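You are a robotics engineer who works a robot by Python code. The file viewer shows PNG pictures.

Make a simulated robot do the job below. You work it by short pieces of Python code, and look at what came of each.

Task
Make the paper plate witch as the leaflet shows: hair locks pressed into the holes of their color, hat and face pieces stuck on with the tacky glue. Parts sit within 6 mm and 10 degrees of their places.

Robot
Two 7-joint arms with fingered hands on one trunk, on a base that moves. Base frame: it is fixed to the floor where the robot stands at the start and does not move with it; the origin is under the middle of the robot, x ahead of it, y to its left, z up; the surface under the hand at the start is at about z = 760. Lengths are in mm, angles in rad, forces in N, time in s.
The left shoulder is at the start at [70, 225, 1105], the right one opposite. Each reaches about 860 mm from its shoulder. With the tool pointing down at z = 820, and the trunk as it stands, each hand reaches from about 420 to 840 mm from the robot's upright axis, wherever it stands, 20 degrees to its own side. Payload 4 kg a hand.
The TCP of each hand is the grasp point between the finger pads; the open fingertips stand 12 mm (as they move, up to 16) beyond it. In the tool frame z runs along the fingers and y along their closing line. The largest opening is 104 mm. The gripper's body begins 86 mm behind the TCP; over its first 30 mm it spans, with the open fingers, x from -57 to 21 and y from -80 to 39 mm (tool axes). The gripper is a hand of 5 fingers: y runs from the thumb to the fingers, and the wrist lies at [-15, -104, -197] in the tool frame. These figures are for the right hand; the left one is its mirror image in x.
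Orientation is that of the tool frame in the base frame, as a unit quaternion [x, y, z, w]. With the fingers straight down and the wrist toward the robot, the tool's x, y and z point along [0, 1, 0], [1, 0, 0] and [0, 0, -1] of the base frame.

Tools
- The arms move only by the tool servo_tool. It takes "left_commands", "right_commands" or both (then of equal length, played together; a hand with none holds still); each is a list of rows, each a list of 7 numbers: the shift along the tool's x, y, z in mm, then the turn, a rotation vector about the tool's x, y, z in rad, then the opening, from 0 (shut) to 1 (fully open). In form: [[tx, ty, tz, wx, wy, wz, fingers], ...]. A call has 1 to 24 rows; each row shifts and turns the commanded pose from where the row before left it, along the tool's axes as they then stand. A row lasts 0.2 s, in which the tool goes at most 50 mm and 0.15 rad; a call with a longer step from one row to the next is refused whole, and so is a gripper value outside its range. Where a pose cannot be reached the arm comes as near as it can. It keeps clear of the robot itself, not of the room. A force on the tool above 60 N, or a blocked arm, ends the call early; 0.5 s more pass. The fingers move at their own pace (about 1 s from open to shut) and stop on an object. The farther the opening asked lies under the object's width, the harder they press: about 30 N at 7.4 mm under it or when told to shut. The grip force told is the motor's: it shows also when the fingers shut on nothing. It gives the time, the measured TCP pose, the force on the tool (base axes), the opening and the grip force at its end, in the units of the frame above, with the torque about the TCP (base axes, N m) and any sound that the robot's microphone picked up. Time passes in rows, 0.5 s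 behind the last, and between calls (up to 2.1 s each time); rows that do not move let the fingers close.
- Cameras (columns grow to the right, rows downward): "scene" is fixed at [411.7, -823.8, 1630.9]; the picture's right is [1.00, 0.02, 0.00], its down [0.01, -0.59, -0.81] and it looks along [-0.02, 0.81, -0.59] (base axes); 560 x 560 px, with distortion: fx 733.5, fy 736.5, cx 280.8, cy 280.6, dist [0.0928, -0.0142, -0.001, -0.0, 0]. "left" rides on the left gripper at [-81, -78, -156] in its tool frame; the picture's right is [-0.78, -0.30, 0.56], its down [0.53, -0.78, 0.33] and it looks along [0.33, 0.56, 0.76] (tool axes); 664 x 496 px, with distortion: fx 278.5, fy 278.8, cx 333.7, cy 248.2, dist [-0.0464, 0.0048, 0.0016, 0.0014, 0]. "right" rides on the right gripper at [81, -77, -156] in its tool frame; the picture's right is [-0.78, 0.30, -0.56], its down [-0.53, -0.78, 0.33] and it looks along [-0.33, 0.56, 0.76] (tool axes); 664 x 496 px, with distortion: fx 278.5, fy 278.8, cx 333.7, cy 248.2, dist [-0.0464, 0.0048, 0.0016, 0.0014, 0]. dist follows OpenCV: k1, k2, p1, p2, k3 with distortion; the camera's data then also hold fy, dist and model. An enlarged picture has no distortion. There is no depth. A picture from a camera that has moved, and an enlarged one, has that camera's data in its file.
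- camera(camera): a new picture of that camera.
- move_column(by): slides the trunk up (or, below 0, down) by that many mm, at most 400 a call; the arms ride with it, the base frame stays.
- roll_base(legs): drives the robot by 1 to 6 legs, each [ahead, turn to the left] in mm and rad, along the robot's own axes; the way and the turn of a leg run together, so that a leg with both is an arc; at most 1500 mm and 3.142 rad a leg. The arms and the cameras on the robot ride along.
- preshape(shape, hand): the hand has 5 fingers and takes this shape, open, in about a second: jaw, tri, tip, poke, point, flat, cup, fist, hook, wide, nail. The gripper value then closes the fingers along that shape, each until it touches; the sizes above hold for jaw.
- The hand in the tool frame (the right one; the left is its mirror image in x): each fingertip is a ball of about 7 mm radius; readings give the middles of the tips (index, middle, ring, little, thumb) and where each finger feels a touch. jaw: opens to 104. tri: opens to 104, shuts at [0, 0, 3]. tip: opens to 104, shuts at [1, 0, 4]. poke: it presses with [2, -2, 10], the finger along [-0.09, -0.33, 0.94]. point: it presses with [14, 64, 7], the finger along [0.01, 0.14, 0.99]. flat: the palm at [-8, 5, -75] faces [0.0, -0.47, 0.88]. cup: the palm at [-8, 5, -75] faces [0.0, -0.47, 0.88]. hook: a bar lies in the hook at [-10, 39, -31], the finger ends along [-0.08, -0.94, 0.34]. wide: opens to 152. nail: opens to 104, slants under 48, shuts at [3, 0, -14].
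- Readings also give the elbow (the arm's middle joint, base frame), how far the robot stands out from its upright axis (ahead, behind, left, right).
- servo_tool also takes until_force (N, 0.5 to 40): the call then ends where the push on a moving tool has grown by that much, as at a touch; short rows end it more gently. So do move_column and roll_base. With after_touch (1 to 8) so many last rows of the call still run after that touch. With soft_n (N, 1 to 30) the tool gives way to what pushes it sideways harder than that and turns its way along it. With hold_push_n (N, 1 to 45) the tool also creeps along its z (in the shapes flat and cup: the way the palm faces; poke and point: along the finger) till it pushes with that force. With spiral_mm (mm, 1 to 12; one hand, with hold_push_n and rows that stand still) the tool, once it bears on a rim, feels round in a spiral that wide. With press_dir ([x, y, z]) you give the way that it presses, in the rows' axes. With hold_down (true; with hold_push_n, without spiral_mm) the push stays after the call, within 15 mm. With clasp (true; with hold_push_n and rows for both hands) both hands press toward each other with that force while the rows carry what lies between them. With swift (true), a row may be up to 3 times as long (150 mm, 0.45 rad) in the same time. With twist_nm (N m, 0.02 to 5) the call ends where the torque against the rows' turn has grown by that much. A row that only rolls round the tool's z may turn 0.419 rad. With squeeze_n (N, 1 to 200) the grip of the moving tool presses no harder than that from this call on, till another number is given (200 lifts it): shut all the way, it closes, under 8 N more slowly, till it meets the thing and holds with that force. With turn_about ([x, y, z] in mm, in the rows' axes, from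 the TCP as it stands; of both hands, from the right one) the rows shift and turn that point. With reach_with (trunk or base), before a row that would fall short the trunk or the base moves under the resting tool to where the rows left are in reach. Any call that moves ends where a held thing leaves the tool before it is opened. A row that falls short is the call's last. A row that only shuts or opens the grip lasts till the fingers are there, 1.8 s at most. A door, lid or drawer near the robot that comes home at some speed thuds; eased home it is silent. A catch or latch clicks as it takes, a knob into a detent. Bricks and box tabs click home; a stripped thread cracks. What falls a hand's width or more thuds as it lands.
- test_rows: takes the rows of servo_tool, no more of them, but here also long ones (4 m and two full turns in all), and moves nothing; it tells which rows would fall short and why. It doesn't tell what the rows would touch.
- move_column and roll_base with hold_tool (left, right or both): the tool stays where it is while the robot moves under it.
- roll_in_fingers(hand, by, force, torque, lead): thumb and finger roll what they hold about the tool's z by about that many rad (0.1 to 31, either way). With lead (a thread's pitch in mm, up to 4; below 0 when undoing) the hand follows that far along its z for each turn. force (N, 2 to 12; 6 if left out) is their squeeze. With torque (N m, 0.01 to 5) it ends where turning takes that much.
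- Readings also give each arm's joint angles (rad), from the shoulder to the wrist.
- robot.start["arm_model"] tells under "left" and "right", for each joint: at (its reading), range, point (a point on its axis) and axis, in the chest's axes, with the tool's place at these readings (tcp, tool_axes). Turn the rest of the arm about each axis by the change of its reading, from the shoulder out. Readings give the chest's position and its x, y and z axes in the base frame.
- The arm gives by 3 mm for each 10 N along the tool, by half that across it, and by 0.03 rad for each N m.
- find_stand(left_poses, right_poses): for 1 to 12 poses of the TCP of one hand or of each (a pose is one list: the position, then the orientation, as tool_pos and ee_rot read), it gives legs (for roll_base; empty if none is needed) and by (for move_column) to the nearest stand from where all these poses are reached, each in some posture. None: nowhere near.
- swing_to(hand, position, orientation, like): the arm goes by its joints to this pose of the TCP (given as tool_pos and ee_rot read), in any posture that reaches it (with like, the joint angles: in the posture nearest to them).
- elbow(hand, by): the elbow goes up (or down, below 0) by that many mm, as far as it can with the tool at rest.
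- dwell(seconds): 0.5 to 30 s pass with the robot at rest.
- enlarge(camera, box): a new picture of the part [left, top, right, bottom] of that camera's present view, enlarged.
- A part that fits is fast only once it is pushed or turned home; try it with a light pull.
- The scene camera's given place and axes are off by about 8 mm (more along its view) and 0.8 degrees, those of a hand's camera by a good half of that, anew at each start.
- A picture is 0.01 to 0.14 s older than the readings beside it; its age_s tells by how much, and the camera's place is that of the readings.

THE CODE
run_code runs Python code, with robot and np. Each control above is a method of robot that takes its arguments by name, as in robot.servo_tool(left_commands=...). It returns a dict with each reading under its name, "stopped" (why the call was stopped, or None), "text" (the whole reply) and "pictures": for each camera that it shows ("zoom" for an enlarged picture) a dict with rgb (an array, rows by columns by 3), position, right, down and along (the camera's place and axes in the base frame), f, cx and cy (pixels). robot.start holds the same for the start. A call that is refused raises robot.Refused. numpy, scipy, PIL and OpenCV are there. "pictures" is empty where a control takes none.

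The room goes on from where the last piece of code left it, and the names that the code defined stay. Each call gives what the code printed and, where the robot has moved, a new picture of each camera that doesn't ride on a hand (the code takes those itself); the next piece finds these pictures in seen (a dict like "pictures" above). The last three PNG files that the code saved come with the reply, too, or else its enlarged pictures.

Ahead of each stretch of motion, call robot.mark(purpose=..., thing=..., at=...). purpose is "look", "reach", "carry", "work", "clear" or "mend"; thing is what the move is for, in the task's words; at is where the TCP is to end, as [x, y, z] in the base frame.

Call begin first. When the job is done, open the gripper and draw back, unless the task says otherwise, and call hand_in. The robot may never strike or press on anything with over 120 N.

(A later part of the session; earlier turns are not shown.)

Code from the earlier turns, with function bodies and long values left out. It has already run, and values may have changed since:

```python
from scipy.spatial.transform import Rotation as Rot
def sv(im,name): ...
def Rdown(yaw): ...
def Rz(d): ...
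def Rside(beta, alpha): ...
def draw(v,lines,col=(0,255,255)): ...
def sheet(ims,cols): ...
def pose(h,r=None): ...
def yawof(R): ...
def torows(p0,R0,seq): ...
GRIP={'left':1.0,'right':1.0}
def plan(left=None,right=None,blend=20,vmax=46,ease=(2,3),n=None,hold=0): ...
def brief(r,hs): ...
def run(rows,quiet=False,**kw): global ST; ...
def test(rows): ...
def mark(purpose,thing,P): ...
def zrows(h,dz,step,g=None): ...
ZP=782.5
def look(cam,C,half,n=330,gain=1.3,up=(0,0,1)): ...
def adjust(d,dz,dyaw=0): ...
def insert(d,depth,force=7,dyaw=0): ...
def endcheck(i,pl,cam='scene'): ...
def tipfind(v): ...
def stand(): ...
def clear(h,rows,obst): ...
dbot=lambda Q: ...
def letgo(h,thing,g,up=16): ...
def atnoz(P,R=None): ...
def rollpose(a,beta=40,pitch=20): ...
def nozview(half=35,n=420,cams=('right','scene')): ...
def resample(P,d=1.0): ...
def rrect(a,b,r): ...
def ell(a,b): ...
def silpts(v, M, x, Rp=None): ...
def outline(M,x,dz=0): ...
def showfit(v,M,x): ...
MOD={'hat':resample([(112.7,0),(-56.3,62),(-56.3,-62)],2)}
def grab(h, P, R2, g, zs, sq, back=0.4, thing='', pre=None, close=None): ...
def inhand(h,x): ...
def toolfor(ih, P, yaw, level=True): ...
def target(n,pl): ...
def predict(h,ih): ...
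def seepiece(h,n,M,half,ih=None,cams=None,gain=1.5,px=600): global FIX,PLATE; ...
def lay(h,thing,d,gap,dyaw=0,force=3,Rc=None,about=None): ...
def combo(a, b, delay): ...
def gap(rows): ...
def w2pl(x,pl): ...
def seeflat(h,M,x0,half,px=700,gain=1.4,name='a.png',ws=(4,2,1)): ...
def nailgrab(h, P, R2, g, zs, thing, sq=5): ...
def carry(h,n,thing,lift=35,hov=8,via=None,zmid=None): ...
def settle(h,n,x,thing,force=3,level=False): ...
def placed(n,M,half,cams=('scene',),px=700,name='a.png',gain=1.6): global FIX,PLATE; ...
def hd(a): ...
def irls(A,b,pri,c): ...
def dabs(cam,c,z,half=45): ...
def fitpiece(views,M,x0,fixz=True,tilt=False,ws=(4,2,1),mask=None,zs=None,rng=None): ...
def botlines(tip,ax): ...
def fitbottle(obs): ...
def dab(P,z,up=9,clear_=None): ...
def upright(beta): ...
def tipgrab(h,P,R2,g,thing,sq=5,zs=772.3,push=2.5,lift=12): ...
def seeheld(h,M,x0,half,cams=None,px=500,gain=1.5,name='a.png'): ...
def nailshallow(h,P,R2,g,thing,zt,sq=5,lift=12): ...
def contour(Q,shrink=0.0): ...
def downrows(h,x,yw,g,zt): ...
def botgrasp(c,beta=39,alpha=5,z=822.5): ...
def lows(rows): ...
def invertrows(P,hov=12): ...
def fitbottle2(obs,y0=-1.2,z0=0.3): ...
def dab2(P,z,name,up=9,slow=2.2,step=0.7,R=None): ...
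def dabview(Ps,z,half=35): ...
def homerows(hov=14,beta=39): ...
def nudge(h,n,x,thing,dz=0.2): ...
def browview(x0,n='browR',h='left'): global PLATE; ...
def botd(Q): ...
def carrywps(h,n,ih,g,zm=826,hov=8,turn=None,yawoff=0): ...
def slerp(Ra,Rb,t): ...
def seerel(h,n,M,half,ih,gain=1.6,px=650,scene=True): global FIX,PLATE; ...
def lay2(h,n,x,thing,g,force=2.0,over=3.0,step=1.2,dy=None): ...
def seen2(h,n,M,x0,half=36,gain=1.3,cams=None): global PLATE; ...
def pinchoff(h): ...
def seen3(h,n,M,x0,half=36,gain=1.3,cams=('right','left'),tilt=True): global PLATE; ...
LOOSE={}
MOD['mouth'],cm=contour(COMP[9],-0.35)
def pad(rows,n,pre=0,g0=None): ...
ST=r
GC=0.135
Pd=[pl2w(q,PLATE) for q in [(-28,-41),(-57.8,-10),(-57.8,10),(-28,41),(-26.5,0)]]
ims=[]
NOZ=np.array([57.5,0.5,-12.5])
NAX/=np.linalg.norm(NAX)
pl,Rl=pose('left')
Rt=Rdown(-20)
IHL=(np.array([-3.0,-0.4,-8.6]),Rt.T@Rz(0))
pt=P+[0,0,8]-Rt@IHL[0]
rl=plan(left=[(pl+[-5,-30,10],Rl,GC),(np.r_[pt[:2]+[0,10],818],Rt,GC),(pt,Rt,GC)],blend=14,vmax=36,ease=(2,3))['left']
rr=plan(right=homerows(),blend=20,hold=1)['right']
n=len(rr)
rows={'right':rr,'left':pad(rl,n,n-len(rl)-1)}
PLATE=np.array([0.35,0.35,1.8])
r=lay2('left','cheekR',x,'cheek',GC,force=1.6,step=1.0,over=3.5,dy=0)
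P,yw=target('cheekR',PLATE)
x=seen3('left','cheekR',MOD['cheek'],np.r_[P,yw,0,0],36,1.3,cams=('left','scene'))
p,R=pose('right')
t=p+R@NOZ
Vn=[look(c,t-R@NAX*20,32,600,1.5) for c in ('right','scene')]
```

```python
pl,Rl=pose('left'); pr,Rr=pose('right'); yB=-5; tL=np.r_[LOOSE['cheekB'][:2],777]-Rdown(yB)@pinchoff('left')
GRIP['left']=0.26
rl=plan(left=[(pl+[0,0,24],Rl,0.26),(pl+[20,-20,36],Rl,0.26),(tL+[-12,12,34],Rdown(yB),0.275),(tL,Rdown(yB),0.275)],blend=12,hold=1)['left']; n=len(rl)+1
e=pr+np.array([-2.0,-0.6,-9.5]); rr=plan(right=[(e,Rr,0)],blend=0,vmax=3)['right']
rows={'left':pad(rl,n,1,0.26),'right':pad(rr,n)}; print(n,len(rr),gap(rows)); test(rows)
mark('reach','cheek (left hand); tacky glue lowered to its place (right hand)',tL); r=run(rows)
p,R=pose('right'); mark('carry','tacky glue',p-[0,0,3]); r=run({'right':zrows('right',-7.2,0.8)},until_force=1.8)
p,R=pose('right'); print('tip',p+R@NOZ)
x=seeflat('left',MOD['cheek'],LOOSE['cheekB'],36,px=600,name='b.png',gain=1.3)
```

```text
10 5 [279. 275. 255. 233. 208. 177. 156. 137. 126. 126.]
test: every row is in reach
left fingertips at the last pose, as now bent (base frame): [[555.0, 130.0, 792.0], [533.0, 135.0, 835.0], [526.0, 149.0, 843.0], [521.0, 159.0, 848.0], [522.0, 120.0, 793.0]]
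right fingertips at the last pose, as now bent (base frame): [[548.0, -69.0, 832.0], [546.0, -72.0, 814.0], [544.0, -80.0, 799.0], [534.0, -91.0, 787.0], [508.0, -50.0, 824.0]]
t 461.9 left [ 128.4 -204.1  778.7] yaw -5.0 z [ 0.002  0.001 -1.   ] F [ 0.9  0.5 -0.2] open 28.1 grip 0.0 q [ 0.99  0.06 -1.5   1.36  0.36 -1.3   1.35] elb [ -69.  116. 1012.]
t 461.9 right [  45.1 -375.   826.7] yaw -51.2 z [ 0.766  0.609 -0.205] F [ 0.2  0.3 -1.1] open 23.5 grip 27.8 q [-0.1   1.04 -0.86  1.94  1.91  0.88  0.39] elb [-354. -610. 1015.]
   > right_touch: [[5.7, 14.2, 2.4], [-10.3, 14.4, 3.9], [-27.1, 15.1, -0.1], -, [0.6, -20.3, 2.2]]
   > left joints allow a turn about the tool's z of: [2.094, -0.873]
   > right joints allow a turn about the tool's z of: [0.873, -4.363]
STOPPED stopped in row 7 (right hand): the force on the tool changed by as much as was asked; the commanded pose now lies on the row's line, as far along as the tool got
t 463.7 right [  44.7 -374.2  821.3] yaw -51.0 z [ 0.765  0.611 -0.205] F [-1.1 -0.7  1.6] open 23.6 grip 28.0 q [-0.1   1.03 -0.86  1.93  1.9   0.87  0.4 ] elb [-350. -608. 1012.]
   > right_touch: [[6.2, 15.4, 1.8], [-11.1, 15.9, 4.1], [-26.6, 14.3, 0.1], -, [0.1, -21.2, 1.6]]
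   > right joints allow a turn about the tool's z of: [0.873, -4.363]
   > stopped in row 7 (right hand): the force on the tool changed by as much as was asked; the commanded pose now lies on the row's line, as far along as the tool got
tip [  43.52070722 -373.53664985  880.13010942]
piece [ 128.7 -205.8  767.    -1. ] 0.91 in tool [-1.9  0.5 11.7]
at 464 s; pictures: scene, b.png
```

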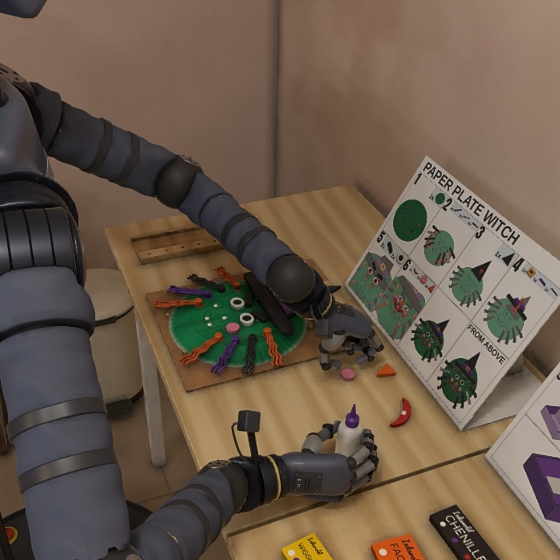

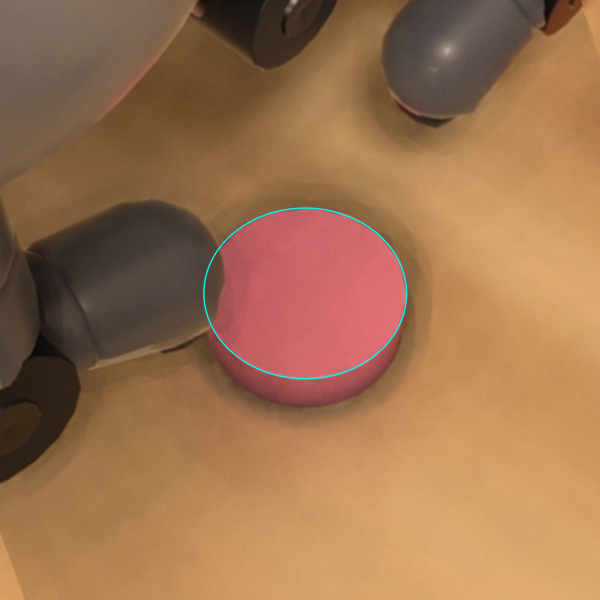

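```python
xc=x.copy(); rl,t=downrows('left',xc,yB,0.275,756.9); mark('reach','cheek (left hand); right hand lets go of the tacky glue',t)
r=run({'left':rl,'right':[[0,0,0,0,0,0,0.66]]*len(rl)}); print('aim',t.round(1))
x=seeflat('left',MOD['cheek'],xc,36,px=600,name='b.png',gain=1.3)
p,R=pose('left'); xm=LOOSE['mouth']; ym=xm[3]-180; cmid=xm[:2]+(-59.0-cm[0])*np.array([np.cos(np.radians(xm[3])),np.sin(np.radians(xm[3]))]); print(cmid,ym)
tm=np.r_[cmid,757]-Rdown(ym)@pinchoff('left')
print(robot.test_rows(left_commands=torows(p,R,[(p+[0,0,40],R,0.2),(tm+[0,0,40],Rdown(ym),0.2),(tm,Rdown(ym),0.2),(tm+[4,-4,-2],Rdown(ym),0.2)]))['text'])
```

```text
t 465.0 left [ 129.6 -202.9  756.5] yaw -5.0 z [ 0.001 -0.002 -1.   ] F [-0.8  0.1  0. ] open 28.1 grip 0.0 q [ 0.96  0.04 -1.52  1.31  0.34 -1.25  1.35] elb [ -73.  112. 1006.]
t 465.0 right [  44.7 -374.2  820.8] yaw -51.1 z [ 0.765  0.61  -0.204] F [-0.1 -0.4 -0.2] open 67.5 grip 0.2 q [-0.1   1.03 -0.86  1.93  1.9   0.87  0.4 ] elb [-350. -608. 1012.]
   > left joints allow a turn about the tool's z of: [1.047, -0.873]
   > right joints allow a turn about the tool's z of: [0.873, -4.363]
aim [ 129.5 -203.8  756.9]
piece [ 127.7 -205.4  767.     9. ] 0.89 in tool [ -2.7  -1.6 -10.5]
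[ 174.03624438 -323.3223999 ] -47.53656543545108
left hand would fall short: row 3, 4 (row 3: the arm would meet the robot's body; short by 10.0 mm and 0.0 rad; the last pose is in reach with the trunk moved by -150.0 mm; with reach_with the robot looks for a place from which the rows are in reach)
left fingertips at the last pose, as now bent (base frame): [[652.0, 22.0, 769.0], [634.0, 43.0, 802.0], [638.0, 58.0, 811.0], [641.0, 69.0, 816.0], [613.0, 40.0, 770.0]]
at 465 s; pictures: scene, b.png
```

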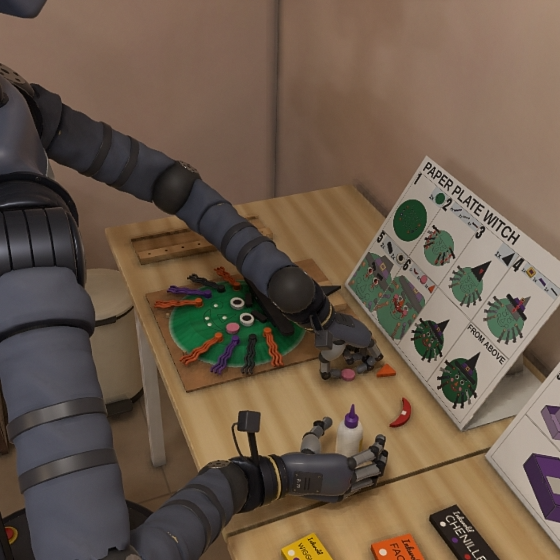

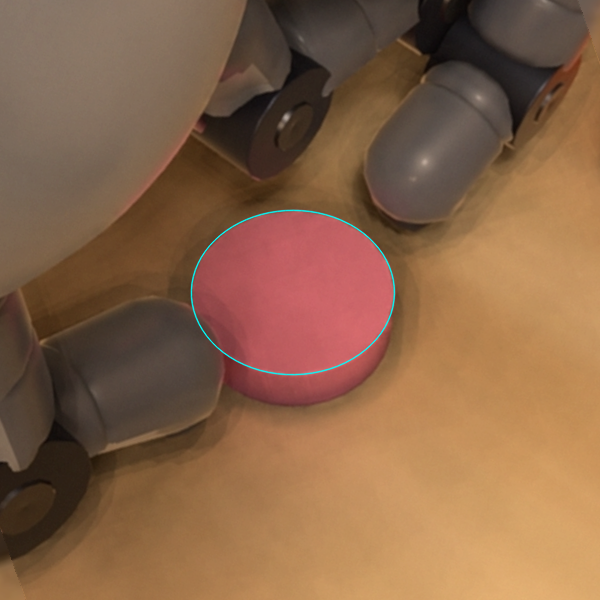

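```python
r=run({'left':[[0,-0.6,-0.2,0,0,0,GC],[0,0,0,0,0,0,GC]]},squeeze_n=5); print(r['left_fingertips'])
x=seeflat('left',MOD['cheek'],x,36,px=600,name='b.png',gain=1.3)
HB=np.array([43.3,-374.3]); v=look('scene',np.r_[HB,850],45,600,1.3); sv(draw(v,botlines(np.r_[HB,881.5],np.array([0.001,0,1.]))),'a.png')
pl,Rl=pose('left'); pr,Rr=pose('right'); P,yw=target('cheekL',PLATE); Rt=Rdown(17); IHL=(np.array([-3.0,-0.4,-8.8]),Rt.T@Rz(0)); pt=P+[0,0,8]-Rt@IHL[0]
rl=plan(left=[(pl+[0,0,9],Rl,GC),(pl+[-8,10,62],Rl,GC),(np.r_[pt[:2]+[8,-12],820],Rt,GC),(pt,Rt,GC)],blend=16,vmax=40,ease=(3,3))['left']
Rm=Rdown(ym); tR=np.r_[cmid,812]-Rm@pinchoff('right')
rr=plan(right=[(pr-44*Rr[:,2]+[0,0,5],Rr,0.66),(np.array([5,-398,912.]),slerp(Rr,Rm,0.45),0.66),(np.array([110,-348,912.]),slerp(Rr,Rm,0.9),0.66),(tR,Rm,0.66)],blend=18,vmax=46)['right']
n=max(len(rl),len(rr))+1; rows={'left':pad(rl,n),'right':pad(rr,n)}; print(len(rl),len(rr),gap(rows)); print(clear('right',rows['right'],botd)); test(rows)
```

```text
t 466.3 left [ 130.5 -202.   757.9] yaw -5.0 z [ 0.003 -0.001 -1.   ] F [-0.   0.7  2.3] open 18.0 grip 5.6 q [ 0.96  0.04 -1.51  1.31  0.34 -1.25  1.35] elb [ -73.  112. 1006.]
   > left_touch: [[-4.3, 9.9, -8.2], -, -, -, [-3.7, -12.9, -8.2]]
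   > left joints allow a turn about the tool's z of: [1.047, -0.873]
[[-3.4, 16.3, -14.5], [8.2, -3.0, -53.5], [24.9, -7.2, -60.6], [35.8, -7.5, -65.8], [-2.7, -17.8, -15.3]]
piece [ 128.7 -207.8  767.    18.8] 0.77 in tool [-5.9 -1.2 -9.1]
12 15 [129. 153. 164. 168. 177. 192. 209. 231. 247. 268. 287. 284. 275. 272.
 272. 272.]
[41. 51. 53. 59. 59. 63. 62. 55. 53. 59. 72. 87. 83. 88. 93. 93.]
test: right hand would fall short: row 6, 7, 8, 9, 10, 11, 12, 13, 14, 15 (row 6: joint 5 at its end (1 is at the shoulder); short by 4.0 mm and 0.035 rad; another posture of the arm reaches the last pose; with reach_with the robot looks for a place from which the rows are in reach)
left fingertips at the last pose, as now bent (base frame): [[310.0, 298.0, 802.0], [287.0, 294.0, 841.0], [274.0, 304.0, 849.0], [266.0, 312.0, 854.0], [284.0, 276.0, 803.0]]
right fingertips at the last pose, as now bent (base frame): [[667.0, 20.0, 809.0], [660.0, 5.0, 809.0], [655.0, -10.0, 813.0], [650.0, -26.0, 826.0], [589.0, 49.0, 810.0]]
at 466 s; pictures: scene, b.png, a.png
```

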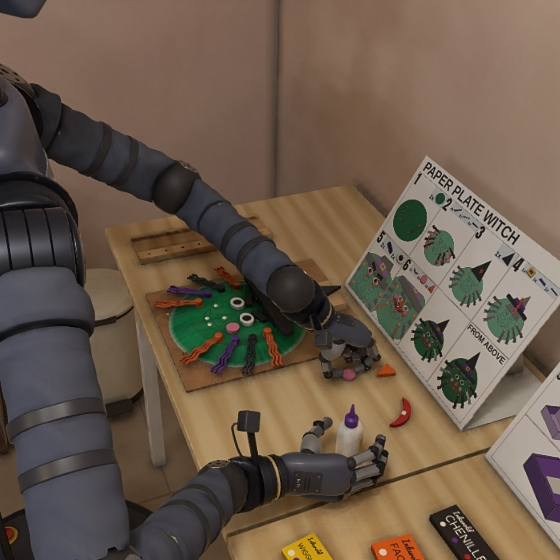

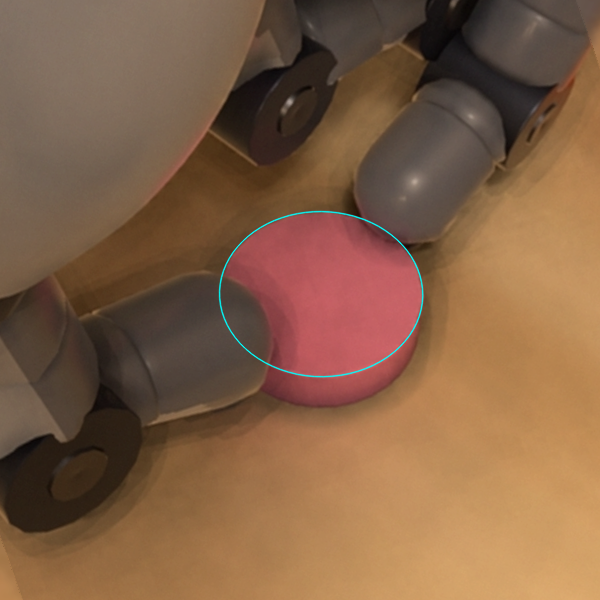

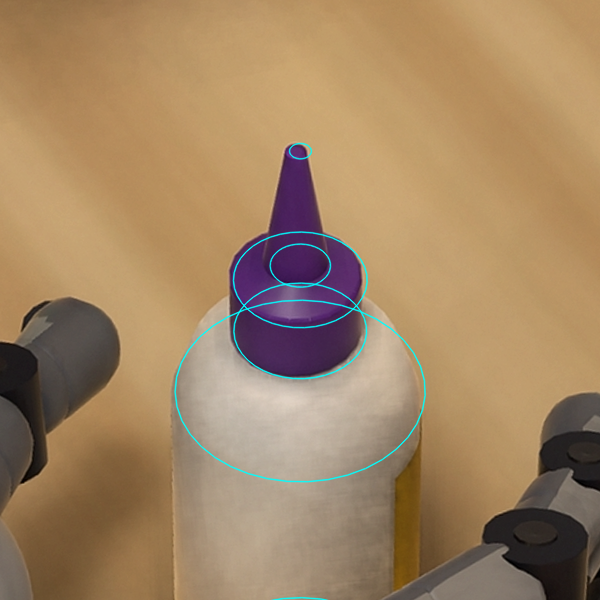

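```python
for y1,f1,f2 in [(-20,0.5,1),(0,0.5,1),(20,0.5,1),(40,0.5,1),(60,0.45,0.85),(85,0.4,0.7)]:
    R1=Rdown(y1)
    w=[(pr-44*Rr[:,2]+[0,0,5],Rr,0.66),(np.array([-5,-395,905.]),slerp(Rr,R1,f1),0.66),(np.array([70,-355,915.]),slerp(Rr,R1,f2),0.66),(tR+[-25,-10,85],Rdown(ym+20),0.66),(tR,Rm,0.66)]
    rr=plan(right=w,blend=18,vmax=46)['right']; tt=robot.test_rows(right_commands=rr[:24])['text'].split('\n')[0]
    print(y1,len(rr),clear('right',rr,botd).min(),tt[:200])
```

```text
-20 18 41.0 right hand would fall short: row 9, 10, 11, 12, 13, 14, 15, 16, 17, 18 (row 9: joint 2, 5 at its end (1 is at the shoulder); short by 11.0 mm and 0.087 rad; another posture of the arm reaches the last
0 20 38.0 right hand would fall short: row 11, 12, 13, 14, 15, 16, 17, 18, 19, 20 (row 11: joint 2, 5 at its end (1 is at the shoulder); short by 9.0 mm and 0.07 rad; another posture of the arm reaches the last
20 24 29.0 right hand would fall short: row 14, 15, 16, 17, 18, 19, 20, 21, 22, 23, 24 (row 14: joint 2, 5 at its end (1 is at the shoulder); short by 5.0 mm and 0.052 rad; another posture of the arm reaches the
40 28 25.0 every row is in reach
60 29 19.0 every row is in reach
85 29 12.0 every row is in reach
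at 466 s; pictures: scene
```

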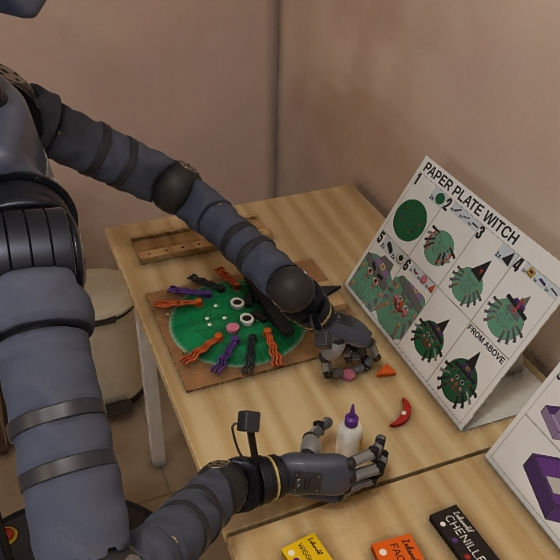

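```python
for b1,a1,b2,a2 in [(70,30,65,60),(80,30,75,60),(85,25,80,55),(90,30,85,60),(80,15,80,50),(95,20,90,55)]:
    w=[(pr-44*Rr[:,2]+[0,0,5],Rr,0.66),(np.array([-20,-415,890.]),Rside(b1,a1),0.66),(np.array([50,-372,925.]),Rside(b2,a2),0.66),(tR+[-30,-12,85],Rdown(ym+8),0.66),(tR,Rm,0.66)]
    rr=plan(right=w,blend=16,vmax=46)['right']; tt=robot.test_rows(right_commands=rr[:24])['text'].split('\n')[0]
    print(b1,a1,len(rr),clear('right',rr,botd).min(),tt[:160])
```

```text
70 30 18 41.0 every row is in reach
80 30 19 36.0 every row is in reach
85 25 21 33.0 every row is in reach
90 30 21 27.0 every row is in reach
80 15 21 35.0 every row is in reach
95 20 23 24.0 every row is in reach
at 466 s; pictures: scene
```

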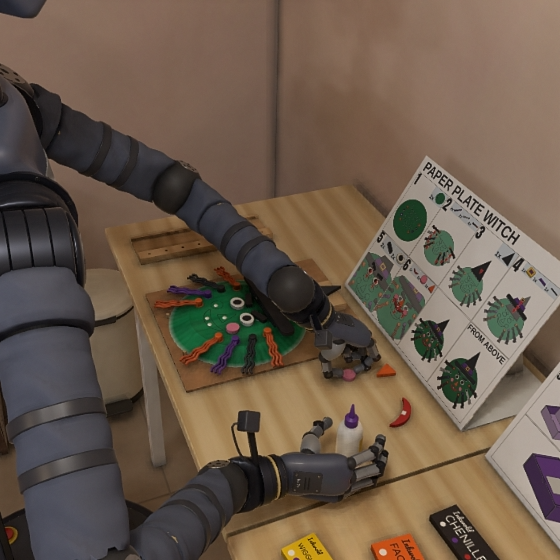

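```python
w=[(pr-48*Rr[:,2]+[0,0,4],Rr,0.66),(np.array([-22,-415,890.]),Rside(76,30),0.66),(np.array([50,-372,925.]),Rside(71,60),0.66),(tR+[-30,-12,85],Rdown(ym+8),0.66),(tR,Rm,0.66)]
rr=plan(right=w,blend=14,vmax=46)['right']
p,R=pose('right'); tips=np.array(ST['right_fingertips']); o=[]
for r_ in rr: p=p+R@r_[:3]; R=R@Rot.from_rotvec(r_[3:6]).as_matrix(); o.append(botd(p+tips@R.T).min()-7)
print(np.round(o))
IHL=(np.array([-5.0,-0.8,-8.8]),Rt.T@Rz(0)); pt=P+[0,0,8]-Rt@IHL[0]
rl=plan(left=[(pl+[0,0,9],Rl,GC),(pl+[-8,10,62],Rl,GC),(np.r_[pt[:2]+[8,-12],820],Rt,GC),(pt,Rt,GC)],blend=16,vmax=32,ease=(3,3))['left']
n=max(len(rl),len(rr))+1; rows={'left':pad(rl,n),'right':pad(rr,n)}; print(len(rl),len(rr),gap(rows).min())
tt=robot.test_rows(left_commands=rows['left'],right_commands=rows['right'])['text'].split('\n')[0]; print(tt)
if 'every row' in tt and min(o)>8:
    mark('carry','cheek (left hand); right hand goes to the mouth',pt); r=run(rows)
    x=seen3('left','cheekL',MOD['cheek'],predict('left',IHL),36,1.3,cams=('left',),tilt=False)
```

```text
[ 17.  31.  34.  33.  37.  36.  36.  26.  25.  31.  42.  35.  35.  46.
  64.  84.  88.  98. 102.]
14 19 128.0
every row is in reach
t 472.1 left [-30.   44.  787.6] yaw 16.8 z [-0.006  0.    -1.   ] F [-0.1  0.2  1.3] open 17.1 grip 4.8 q [ 0.75  0.78 -1.52  2.26  0.16 -1.66  1.76] elb [-178.  335. 1014.]
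t 472.1 right [ 174.6 -326.5  812. ] yaw -47.6 z [-0.004 -0.001 -1.   ] F [-0.  -0.5  0.8] open 66.6 grip 0.2 q [ 0.69  0.43 -0.82  1.57  0.12 -1.73  1.46] elb [-143. -458.  963.]
   > left_touch: [[-3.3, 11.2, -7.1], -, -, -, [-4.3, -11.5, -8.5]]
   > left joints allow a turn about the tool's z of: [1.571, -1.047]
   > right joints allow a turn about the tool's z of: [0.524, -3.316]
left plate seen at offset [-0.44 -0.09 -0.11 -0.42] vis 0.34
plate [0.3 0.2 1.8] 0.39 pred [-29.3  39.  796.4  -0.2   0.3   0. ] fit [-28.6  39.9 795.5   6.6   0.3   0. ] 0.8 target [-28.9  40.2 789.5] 1.8
at 472 s; pictures: scene, a.png
```

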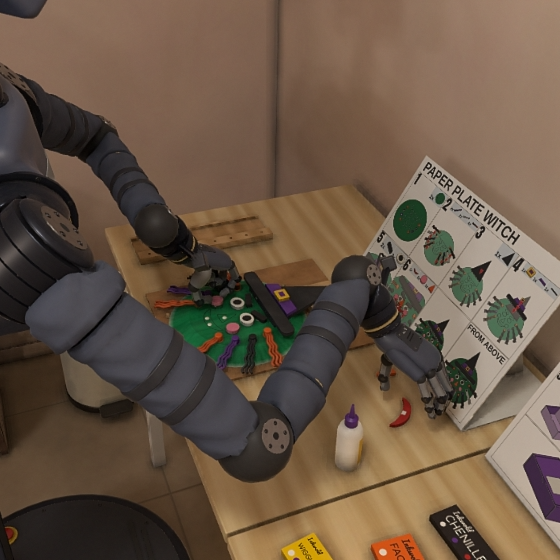

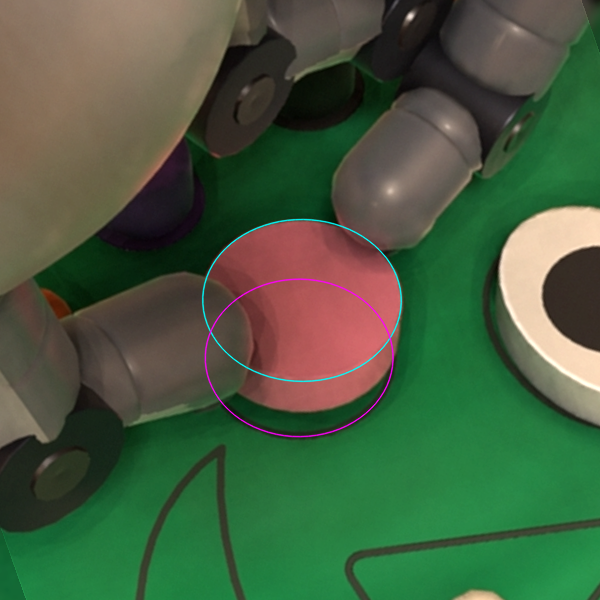

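```python
x[2]=796.0
r=lay2('left','cheekL',x,'cheek',GC,force=1.6,step=1.0,over=3.5,dy=0)
P,yw=target('cheekL',PLATE); x=seen3('left','cheekL',MOD['cheek'],np.r_[P,yw,0,0],36,1.3,cams=('left','scene'))
mark('reach','mouth',tR); r=robot.preshape(shape='nail',hand='right'); ST=r; GRIP['right']=1.0; brief(r,['right'])
xm=seeflat('right',MOD['mouth'],LOOSE['mouth'],50,px=600,name='b.png',gain=1.3)
```

```text
STOPPED stopped in row 8 (left hand): the force on the tool changed by as much as was asked; the commanded pose now lies on the row's line, as far along as the tool got
t 474.2 left [-31.3  44.1 780.6] yaw 16.8 z [-0.006  0.    -1.   ] F [ 0.1 -0.   0.9] open 17.1 grip 4.8 q [ 0.74  0.78 -1.53  2.25  0.14 -1.64  1.76] elb [-179.  335. 1010.]
   > left_touch: [[-3.7, 10.5, -6.7], -, -, -, [-4.2, -11.6, -7.5]]
   > left joints allow a turn about the tool's z of: [1.571, -1.047]
   > stopped in row 8 (left hand): the force on the tool changed by as much as was asked; the commanded pose now lies on the row's line, as far along as the tool got
aim [-30.3  44.3 781.1]
left plate seen at offset [-0.12  0.56 -0.24 -0.85] vis 0.32
plate [0.3 0.2 1.9] 0.37 pred [-28.9  40.2 789.5   1.8   0.    0. ] fit [-29.7  40.1 790.   12.3   3.2  -1.8] 0.78 target [-29.   40.1 789.5] 1.9
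t 475.1 right [ 174.5 -326.5  812.2] yaw -47.6 z [-0.004 -0.001 -1.   ] F [ 0.1 -0.   0.1] open 99.0 grip 0.0 q [ 0.69  0.43 -0.82  1.57  0.12 -1.73  1.46] elb [-142. -457.  967.]
   > left_touch: [[-3.2, 10.7, -7.2], -, -, -, [-4.2, -11.5, -8.0]]
piece [ 170.6 -320.7  767.   132.5] 0.9 in tool [ 1.3 -6.8 45.2]
at 475 s; pictures: scene, a.png, b.png
```

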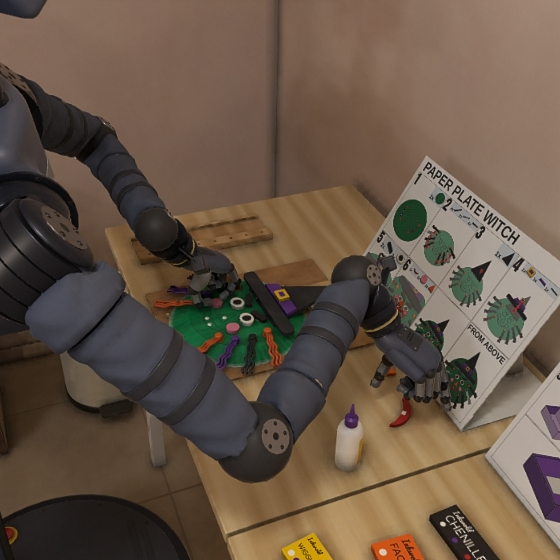

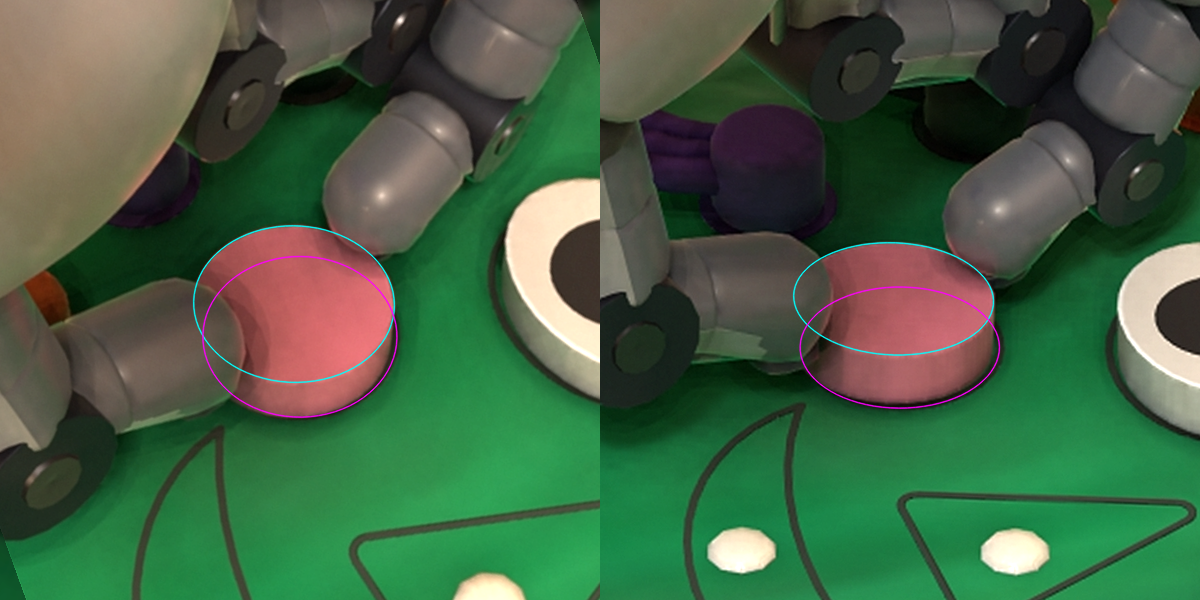

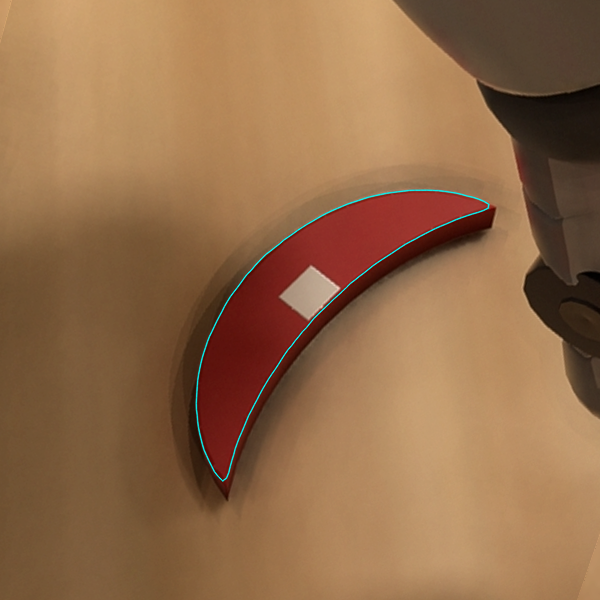

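```python
Mm=MOD['mouth']; k=np.abs(Mm[:,1])<1.2; print(Mm[k,0]); mid=(Mm[k,0].max()+Mm[k,0].min())/2
def mouthmid(xm): return xm[:2]+mid*np.array([np.cos(np.radians(xm[3])),np.sin(np.radians(xm[3]))])
pl,Rl=pose('left'); LW_=np.array([10,185,850.]); ym=xm[3]-180; Rm=Rdown(ym); tR=np.r_[mouthmid(xm),773]-Rm@pinchoff('right')
GRIP['left']=0.26; GRIP['right']=0.2
rl=plan(left=[(pl+[0,0,24],Rl,0.26),(pl+[5,30,50],Rz(-8)@Rl,0.26),(LW_,Rdown(-70),0.26)],blend=12)['left']
rr=plan(right=[(tR,Rm,0.2)],blend=0,vmax=8)['right']; n=max(len(rl)+2,len(rr)+5)
rows={'left':pad(rl,n,1,0.26),'right':pad(rr,n,3,0.2)}; print(len(rl),len(rr),n); test(rows)
mark('reach','mouth (right hand); left hand lets go of the cheek and draws back',tR); r=run(rows); print(r['right_fingertips'])
xm=seeflat('right',MOD['mouth'],xm,45,px=600,name='b.png',gain=1.3); p,R=pose('right'); print('mid in tool',R.T@(np.r_[mouthmid(xm),767]-p))
```

```text
[-10.03264107   3.8733966    3.92930593   3.91998328 -10.07731961
 -10.08746095]
14 8 16
test: every row is in reach
left fingertips at the last pose, as now bent (base frame): [[285.0, 424.0, 864.0], [281.0, 446.0, 908.0], [290.0, 459.0, 915.0], [298.0, 468.0, 920.0], [262.0, 448.0, 866.0]]
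right fingertips at the last pose, as now bent (base frame): [[679.0, 8.0, 772.0], [618.0, 24.0, 817.0], [607.0, 12.0, 826.0], [601.0, 2.0, 831.0], [570.0, 56.0, 772.0]]
t 480.2 left [ 10.1 186.4 851.4] yaw -69.9 z [ 0.006 -0.    -1.   ] F [ 0.4  0.3 -0.6] open 26.2 grip 0.0 q [ 1.14  1.36 -1.56  1.91  1.88 -0.74 -0.94] elb [-262.  434. 1160.]
t 480.2 right [ 173.1 -323.9  773.8] yaw -47.6 z [-0.004 -0.001 -1.   ] F [-0.1 -0.6 -0.4] open 21.0 grip 0.1 q [ 0.64  0.41 -0.84  1.5   0.08 -1.64  1.49] elb [-152. -452.  956.]
   > left joints allow a turn about the tool's z of: [2.793, -2.967]
   > right joints allow a turn about the tool's z of: [1.745, -3.142]
[[1.8, 17.0, -14.1], [-8.9, -3.1, -46.5], [-24.9, -6.3, -54.5], [-36.7, -7.7, -61.5], [1.9, -18.4, -14.8]]
piece [ 170.7 -321.7  767.   132.5] 0.79 in tool [-0.3 -3.2  6.8]
mid in tool [-0.26473787 -0.08908274  6.8011378 ]
at 480 s; pictures: scene, b.png
```

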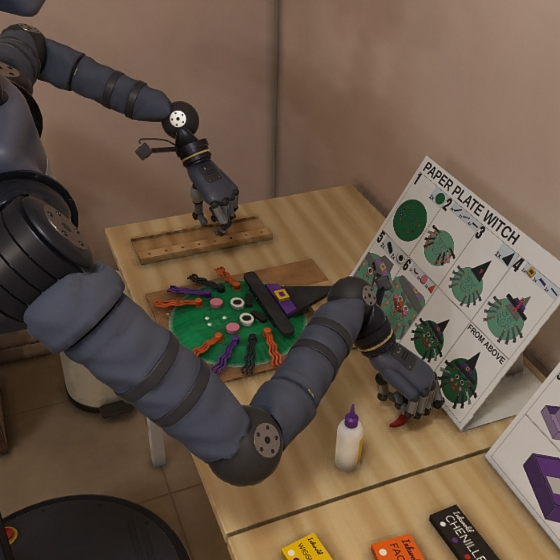

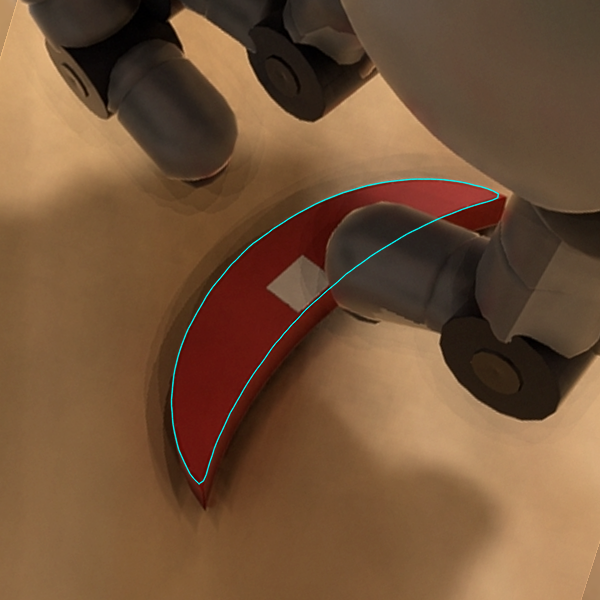

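```python
rows,t=downrows('right',mouthmid(xm),xm[3]-180,0.2,756.5); mark('reach','mouth',t)
r=run({'right':rows},until_force=2.5); print('aim',t.round(1))
xm=seeflat('right',MOD['mouth'],xm,45,px=600,name='b.png',gain=1.3); p,R=pose('right'); o=R.T@(np.r_[mouthmid(xm),767]-p); print('mid in tool',o)
GM=0.04
if abs(o[0]-1.7)<2.5 and abs(o[1])<3:
    r=run({'right':[[0,0,0,0,0,0,GM]]*2},squeeze_n=6); print(r['right_fingertips'])
    xm=seeflat('right',MOD['mouth'],xm,45,px=600,name='b.png',gain=1.3)
```

```text
t 481.6 right [ 169.3 -325.9  758.1] yaw -47.4 z [ 0.006 -0.001 -1.   ] F [-0.1 -0.7  0.5] open 21.0 grip 0.1 q [ 0.61  0.41 -0.85  1.47  0.05 -1.59  1.51] elb [-158. -451.  951.]
   > right joints allow a turn about the tool's z of: [1.571, -2.967]
aim [ 171.9 -325.4  756.5]
piece [ 171.3 -320.3  767.   132.7] 0.75 in tool [ 5.3 -2.7 -8.9]
mid in tool [ 5.29745672  0.36262154 -8.87741822]
at 482 s; pictures: scene, b.png
```

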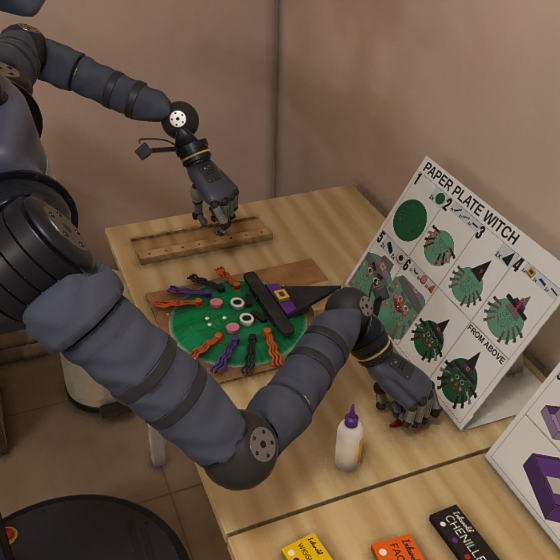

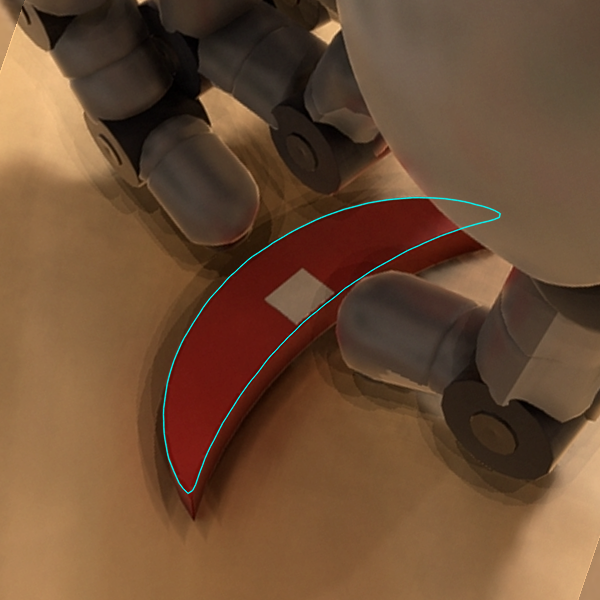

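```python
r=run({'right':[[2.3,0.3,0.6,0,0,0,0.2],[0,0,0,0,0,0,GM],[0,0,0,0,0,0,GM]]},squeeze_n=6); print(r['right_fingertips'])
xm=seeflat('right',MOD['mouth'],xm,45,px=600,name='b.png',gain=1.3)
```

```text
t 483.3 right [ 171.7 -324.1  756.7] yaw -47.4 z [ 0.006 -0.001 -1.   ] F [1.4 0.6 1.5] open 9.4 grip 5.9 q [ 0.62  0.4  -0.85  1.46  0.05 -1.59  1.51] elb [-156. -448.  951.]
   > left_mean force: [-0.19, -0.2, 0.1]
   > right_mean force: [0.2, -0.02, 1.21]
   > right_touch: [[2.1, 5.3, -8.6], -, -, -, [0.7, -7.9, -8.3]]
   > right joints allow a turn about the tool's z of: [1.571, -2.967]
[[3.0, 10.7, -13.9], [-9.3, -4.0, -53.0], [-24.5, -7.6, -60.4], [-36.1, -7.9, -66.6], [1.2, -13.8, -15.1]]
piece [ 167.8 -320.2  767.   133.1] 0.63 in tool [ -0.3  -5.5 -10.3]
at 483 s; pictures: scene, b.png
```

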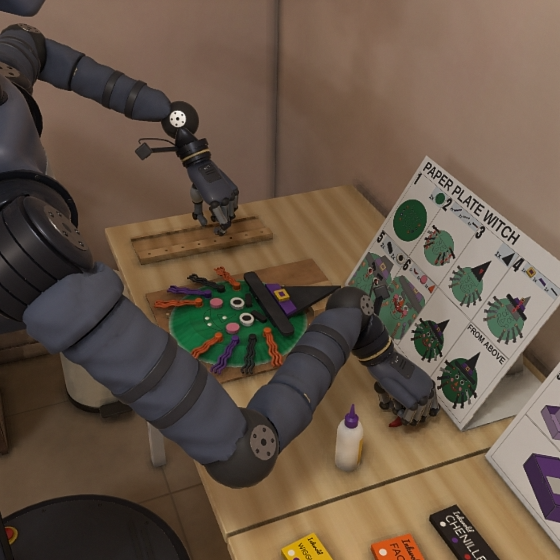

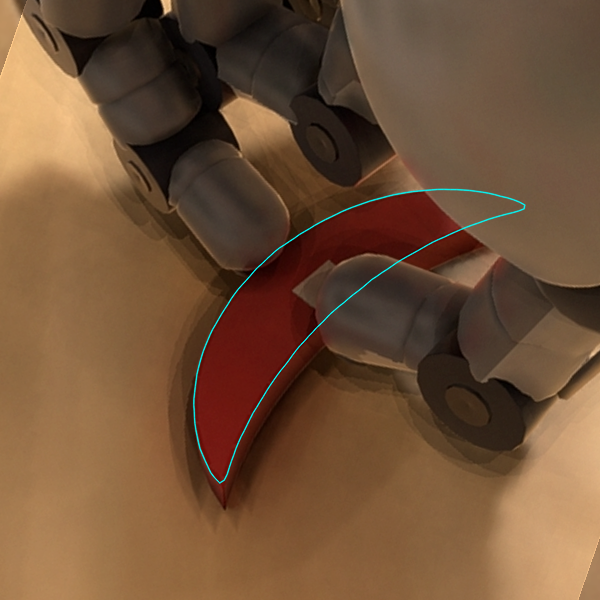

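```python
IHR=(np.array([0.0,-4.8,-9.6]),inhand('right',np.r_[xm[:3],xm[3],0,0])[1])
P,yw=target('mouth',PLATE); pt,Rt=toolfor(IHR,P+[0,0,8],yw,False); p,R=pose('right'); turn=(yawof(Rt)-yawof(R))%360; print(pt,yawof(Rt),turn)
rows=plan(right=[(p+[0,0,9],R,GM),(p+[-8,12,55],R,GM,0),(np.r_[pt[:2],816],Rt,GM,turn),(pt,Rt,GM)],blend=18,hold=1,vmax=48,ease=(3,3)); print(len(rows['right'])); print(clear('right',rows['right'],botd)); test(rows)
```

```text
[-60.26979971  -1.79959777 787.9       ] -178.67306354885542 228.76419823716154
33
[ 88.  86.  86.  87.  89.  92.  97. 103. 110. 113. 116. 119. 124. 129.
 135. 142. 149. 158. 169. 180. 193. 207. 209. 214. 221. 230. 243. 257.
 274. 291. 296. 293. 293.]
test: every row is in reach
right fingertips at the last pose, as now bent (base frame): [[277.0, 229.0, 803.0], [286.0, 246.0, 842.0], [282.0, 262.0, 850.0], [278.0, 272.0, 856.0], [299.0, 240.0, 804.0]]
at 483 s; pictures: scene
```

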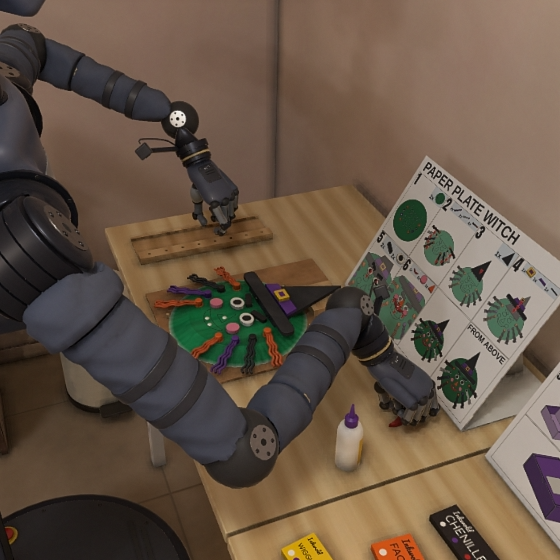

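```python
mark('carry','mouth',pt); r=run(rows)
x=seen3('right','mouth',MOD['mouth'],predict('right',IHR),52,1.4,cams=('right','left'))
```

```text
t 490.8 right [-61.6  -3.5 788.2] yaw -178.9 z [-0.001  0.002 -1.   ] F [ 0.2 -0.6  0.6] open 8.9 grip 5.9 q [ 1.08 -0.12 -1.57  1.14  1.71 -1.63 -1.9 ] elb [ -57. -276. 1040.]
   > right_touch: [[1.2, 5.5, -7.5], -, -, -, [-0.6, -8.3, -8.2]]
   > right joints allow a turn about the tool's z of: [3.491, -0.873]
right plate seen at offset [-1.14  1.54 -0.44  0.24] vis 0.20
left plate seen at offset [ 0.32  1.67 -0.15  0.08] vis 0.23
plate [0.4 0.  1.4] 0.09 pred [-56.8  -3.4 797.8   1.7  -0.2   0.3] fit [-57.1  -5.7 799.5   3.8  -4.1   3. ] 0.56 target [-55.5  -1.7 789.5] 1.9
at 491 s; pictures: scene, a.png
```

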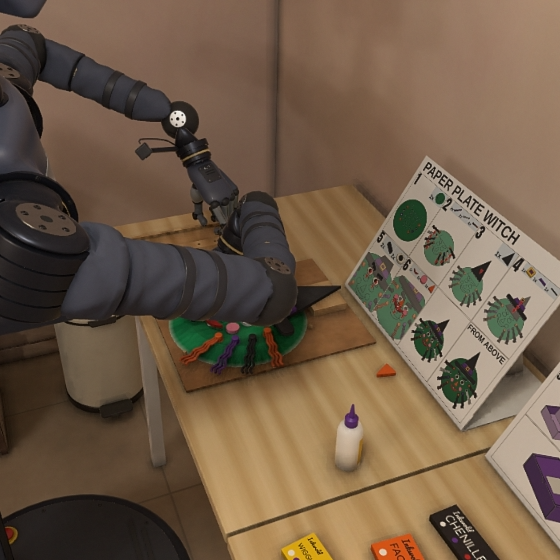

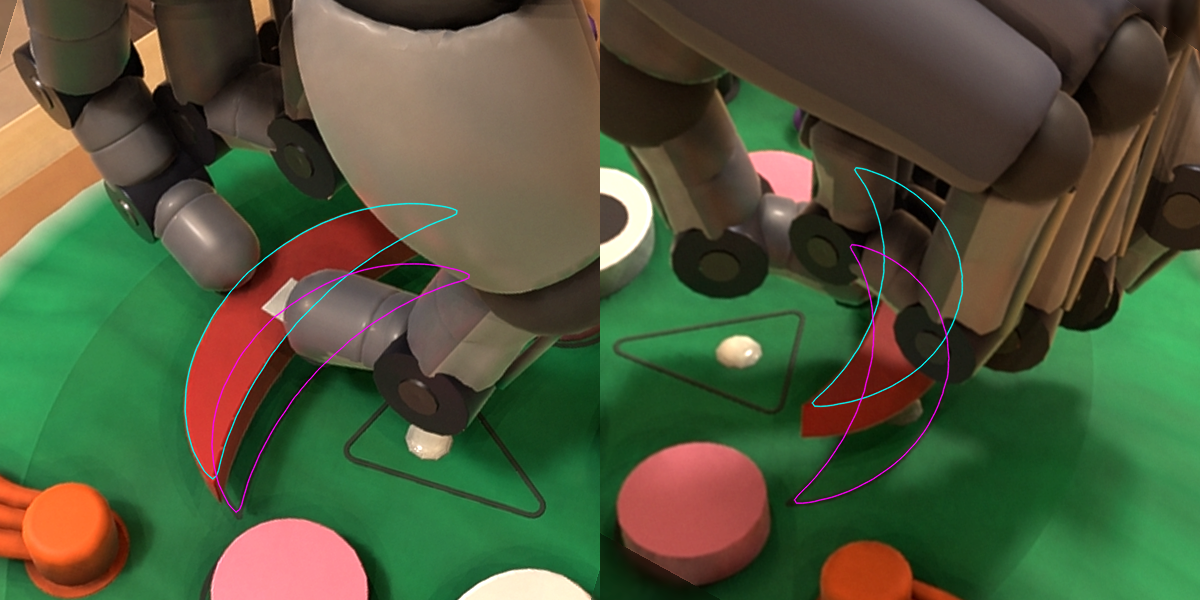

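```python
x=np.array([-56.2,-5.2,798.3,2.3,0,0]); 
r=lay2('right','mouth',x,'mouth',GM,force=1.8,step=1.0,over=3.5)
P,yw=target('mouth',PLATE); x=seen3('right','mouth',MOD['mouth'],np.r_[P,yw,0,0],50,1.4,cams=('right','left'))
```

```text
STOPPED stopped in row 5 (right hand): the force on the tool changed by as much as was asked; the commanded pose now lies on the row's line, as far along as the tool got
t 492.3 right [-60.2   1.9 780.2] yaw -178.9 z [-0.001  0.002 -1.   ] F [ 0.1 -0.5  0.8] open 9.0 grip 5.9 q [ 1.07 -0.14 -1.57  1.1   1.7  -1.63 -1.92] elb [ -61. -269. 1038.]
   > right_touch: [[0.2, 6.5, -8.1], -, -, -, [-0.8, -8.0, -7.4]]
   > right joints allow a turn about the tool's z of: [3.316, -0.698]
   > stopped in row 5 (right hand): the force on the tool changed by as much as was asked; the commanded pose now lies on the row's line, as far along as the tool got
aim [-60.9   0.  779.4]
right plate seen at offset [-1.64  0.48 -0.61 -0.15] vis 0.17
left plate seen at offset [ 0.21  1.67 -0.26 -0.  ] vis 0.18
plate [0.4 0.  1.3] 0.07 pred [-55.5  -1.7 789.5   1.9   0.    0. ] fit [-55.7  -1.3 792.2   4.2  -4.4   1.6] 0.52 target [-55.5  -1.7 789.5] 1.9
at 492 s; pictures: scene, a.png
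```

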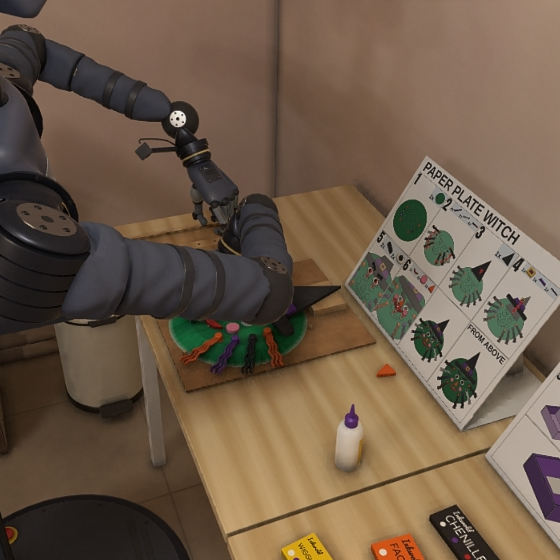

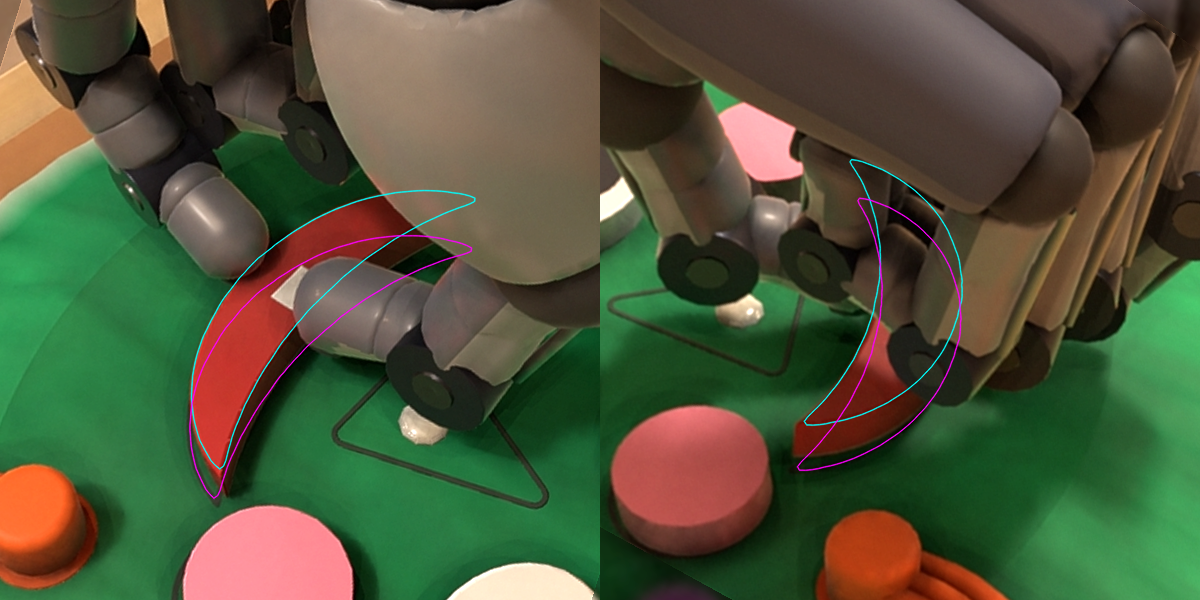

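```python
Mn=MOD['nose']; ws_=[(np.ptp(Mn@np.array([np.cos(a),np.sin(a)])),np.degrees(a)) for a in np.radians(np.arange(100,125,0.25))]; wN,aN=min(ws_); d=np.array([np.cos(np.radians(aN)),np.sin(np.radians(aN))])
s=Mn@d; B_=Mn[s>s.max()-0.15].mean(0); midN=B_-d*wN/2; print(wN,aN,B_,midN)
def nosemid(xn): return xn[:2]+(Rz(xn[3])@np.r_[midN,0])[:2]
v=look('scene',LOOSE['nose'][:3]-[0,0,2],28,600,1.3); xn,q=fitpiece([v],Mn,LOOSE['nose'][:4],ws=(2,1)); print(xn.round(1),q)
yn=xn[3]+aN; Rn=Rdown(yn); tR=np.r_[nosemid(xn),776]-Rn@pinchoff('right'); pr,Rr=pose('right'); turn=-((yawof(Rr)-yn)%360); print(yn,turn,tR)
GRIP['right']=0.165; gN=0.28
rr=plan(right=[(pr+[0,0,32],Rr,0.165),(tR+[-10,5,42],Rn,gN,turn),(tR,Rn,gN)],blend=14,hold=1,vmax=48)['right']; rr=[[0,0,0,0,0,0,0.165]]+rr; print(len(rr)); test({'right':rr})
def leafd(Q): return np.where((Q[:,1]<50)&(Q[:,1]>-395),238+0.26*(Q[:,2]-760)-Q[:,0],999)
print(clear('right',rr,leafd)); print(clear('right',rr,botd).min())
```

```text
24.441049516063728 111.25 [-10.03505189  12.84288646] [-5.60586887  1.45326122]
[ 194.7 -220.9  767.  -171.    -0.     0. ] 1.0
-59.75352026720287 -240.89400867623482 [ 199.29340367 -222.59643975  776.        ]
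35
test: every row is in reach
right fingertips at the last pose, as now bent (base frame): [[622.0, 130.0, 789.0], [604.0, 128.0, 835.0], [593.0, 116.0, 842.0], [584.0, 108.0, 847.0], [602.0, 144.0, 792.0]]
[243. 248. 246. 239. 233. 228. 224. 221. 219. 218. 218. 206. 189. 172.
 157. 142. 129. 117. 106.  97.  89.  81.  74.  68.  62.  54.  47.  41.
  36.  33.  30.  27.  14.   7.   7.]
144.0
at 492 s; pictures: scene, 1616_zoom.png
```

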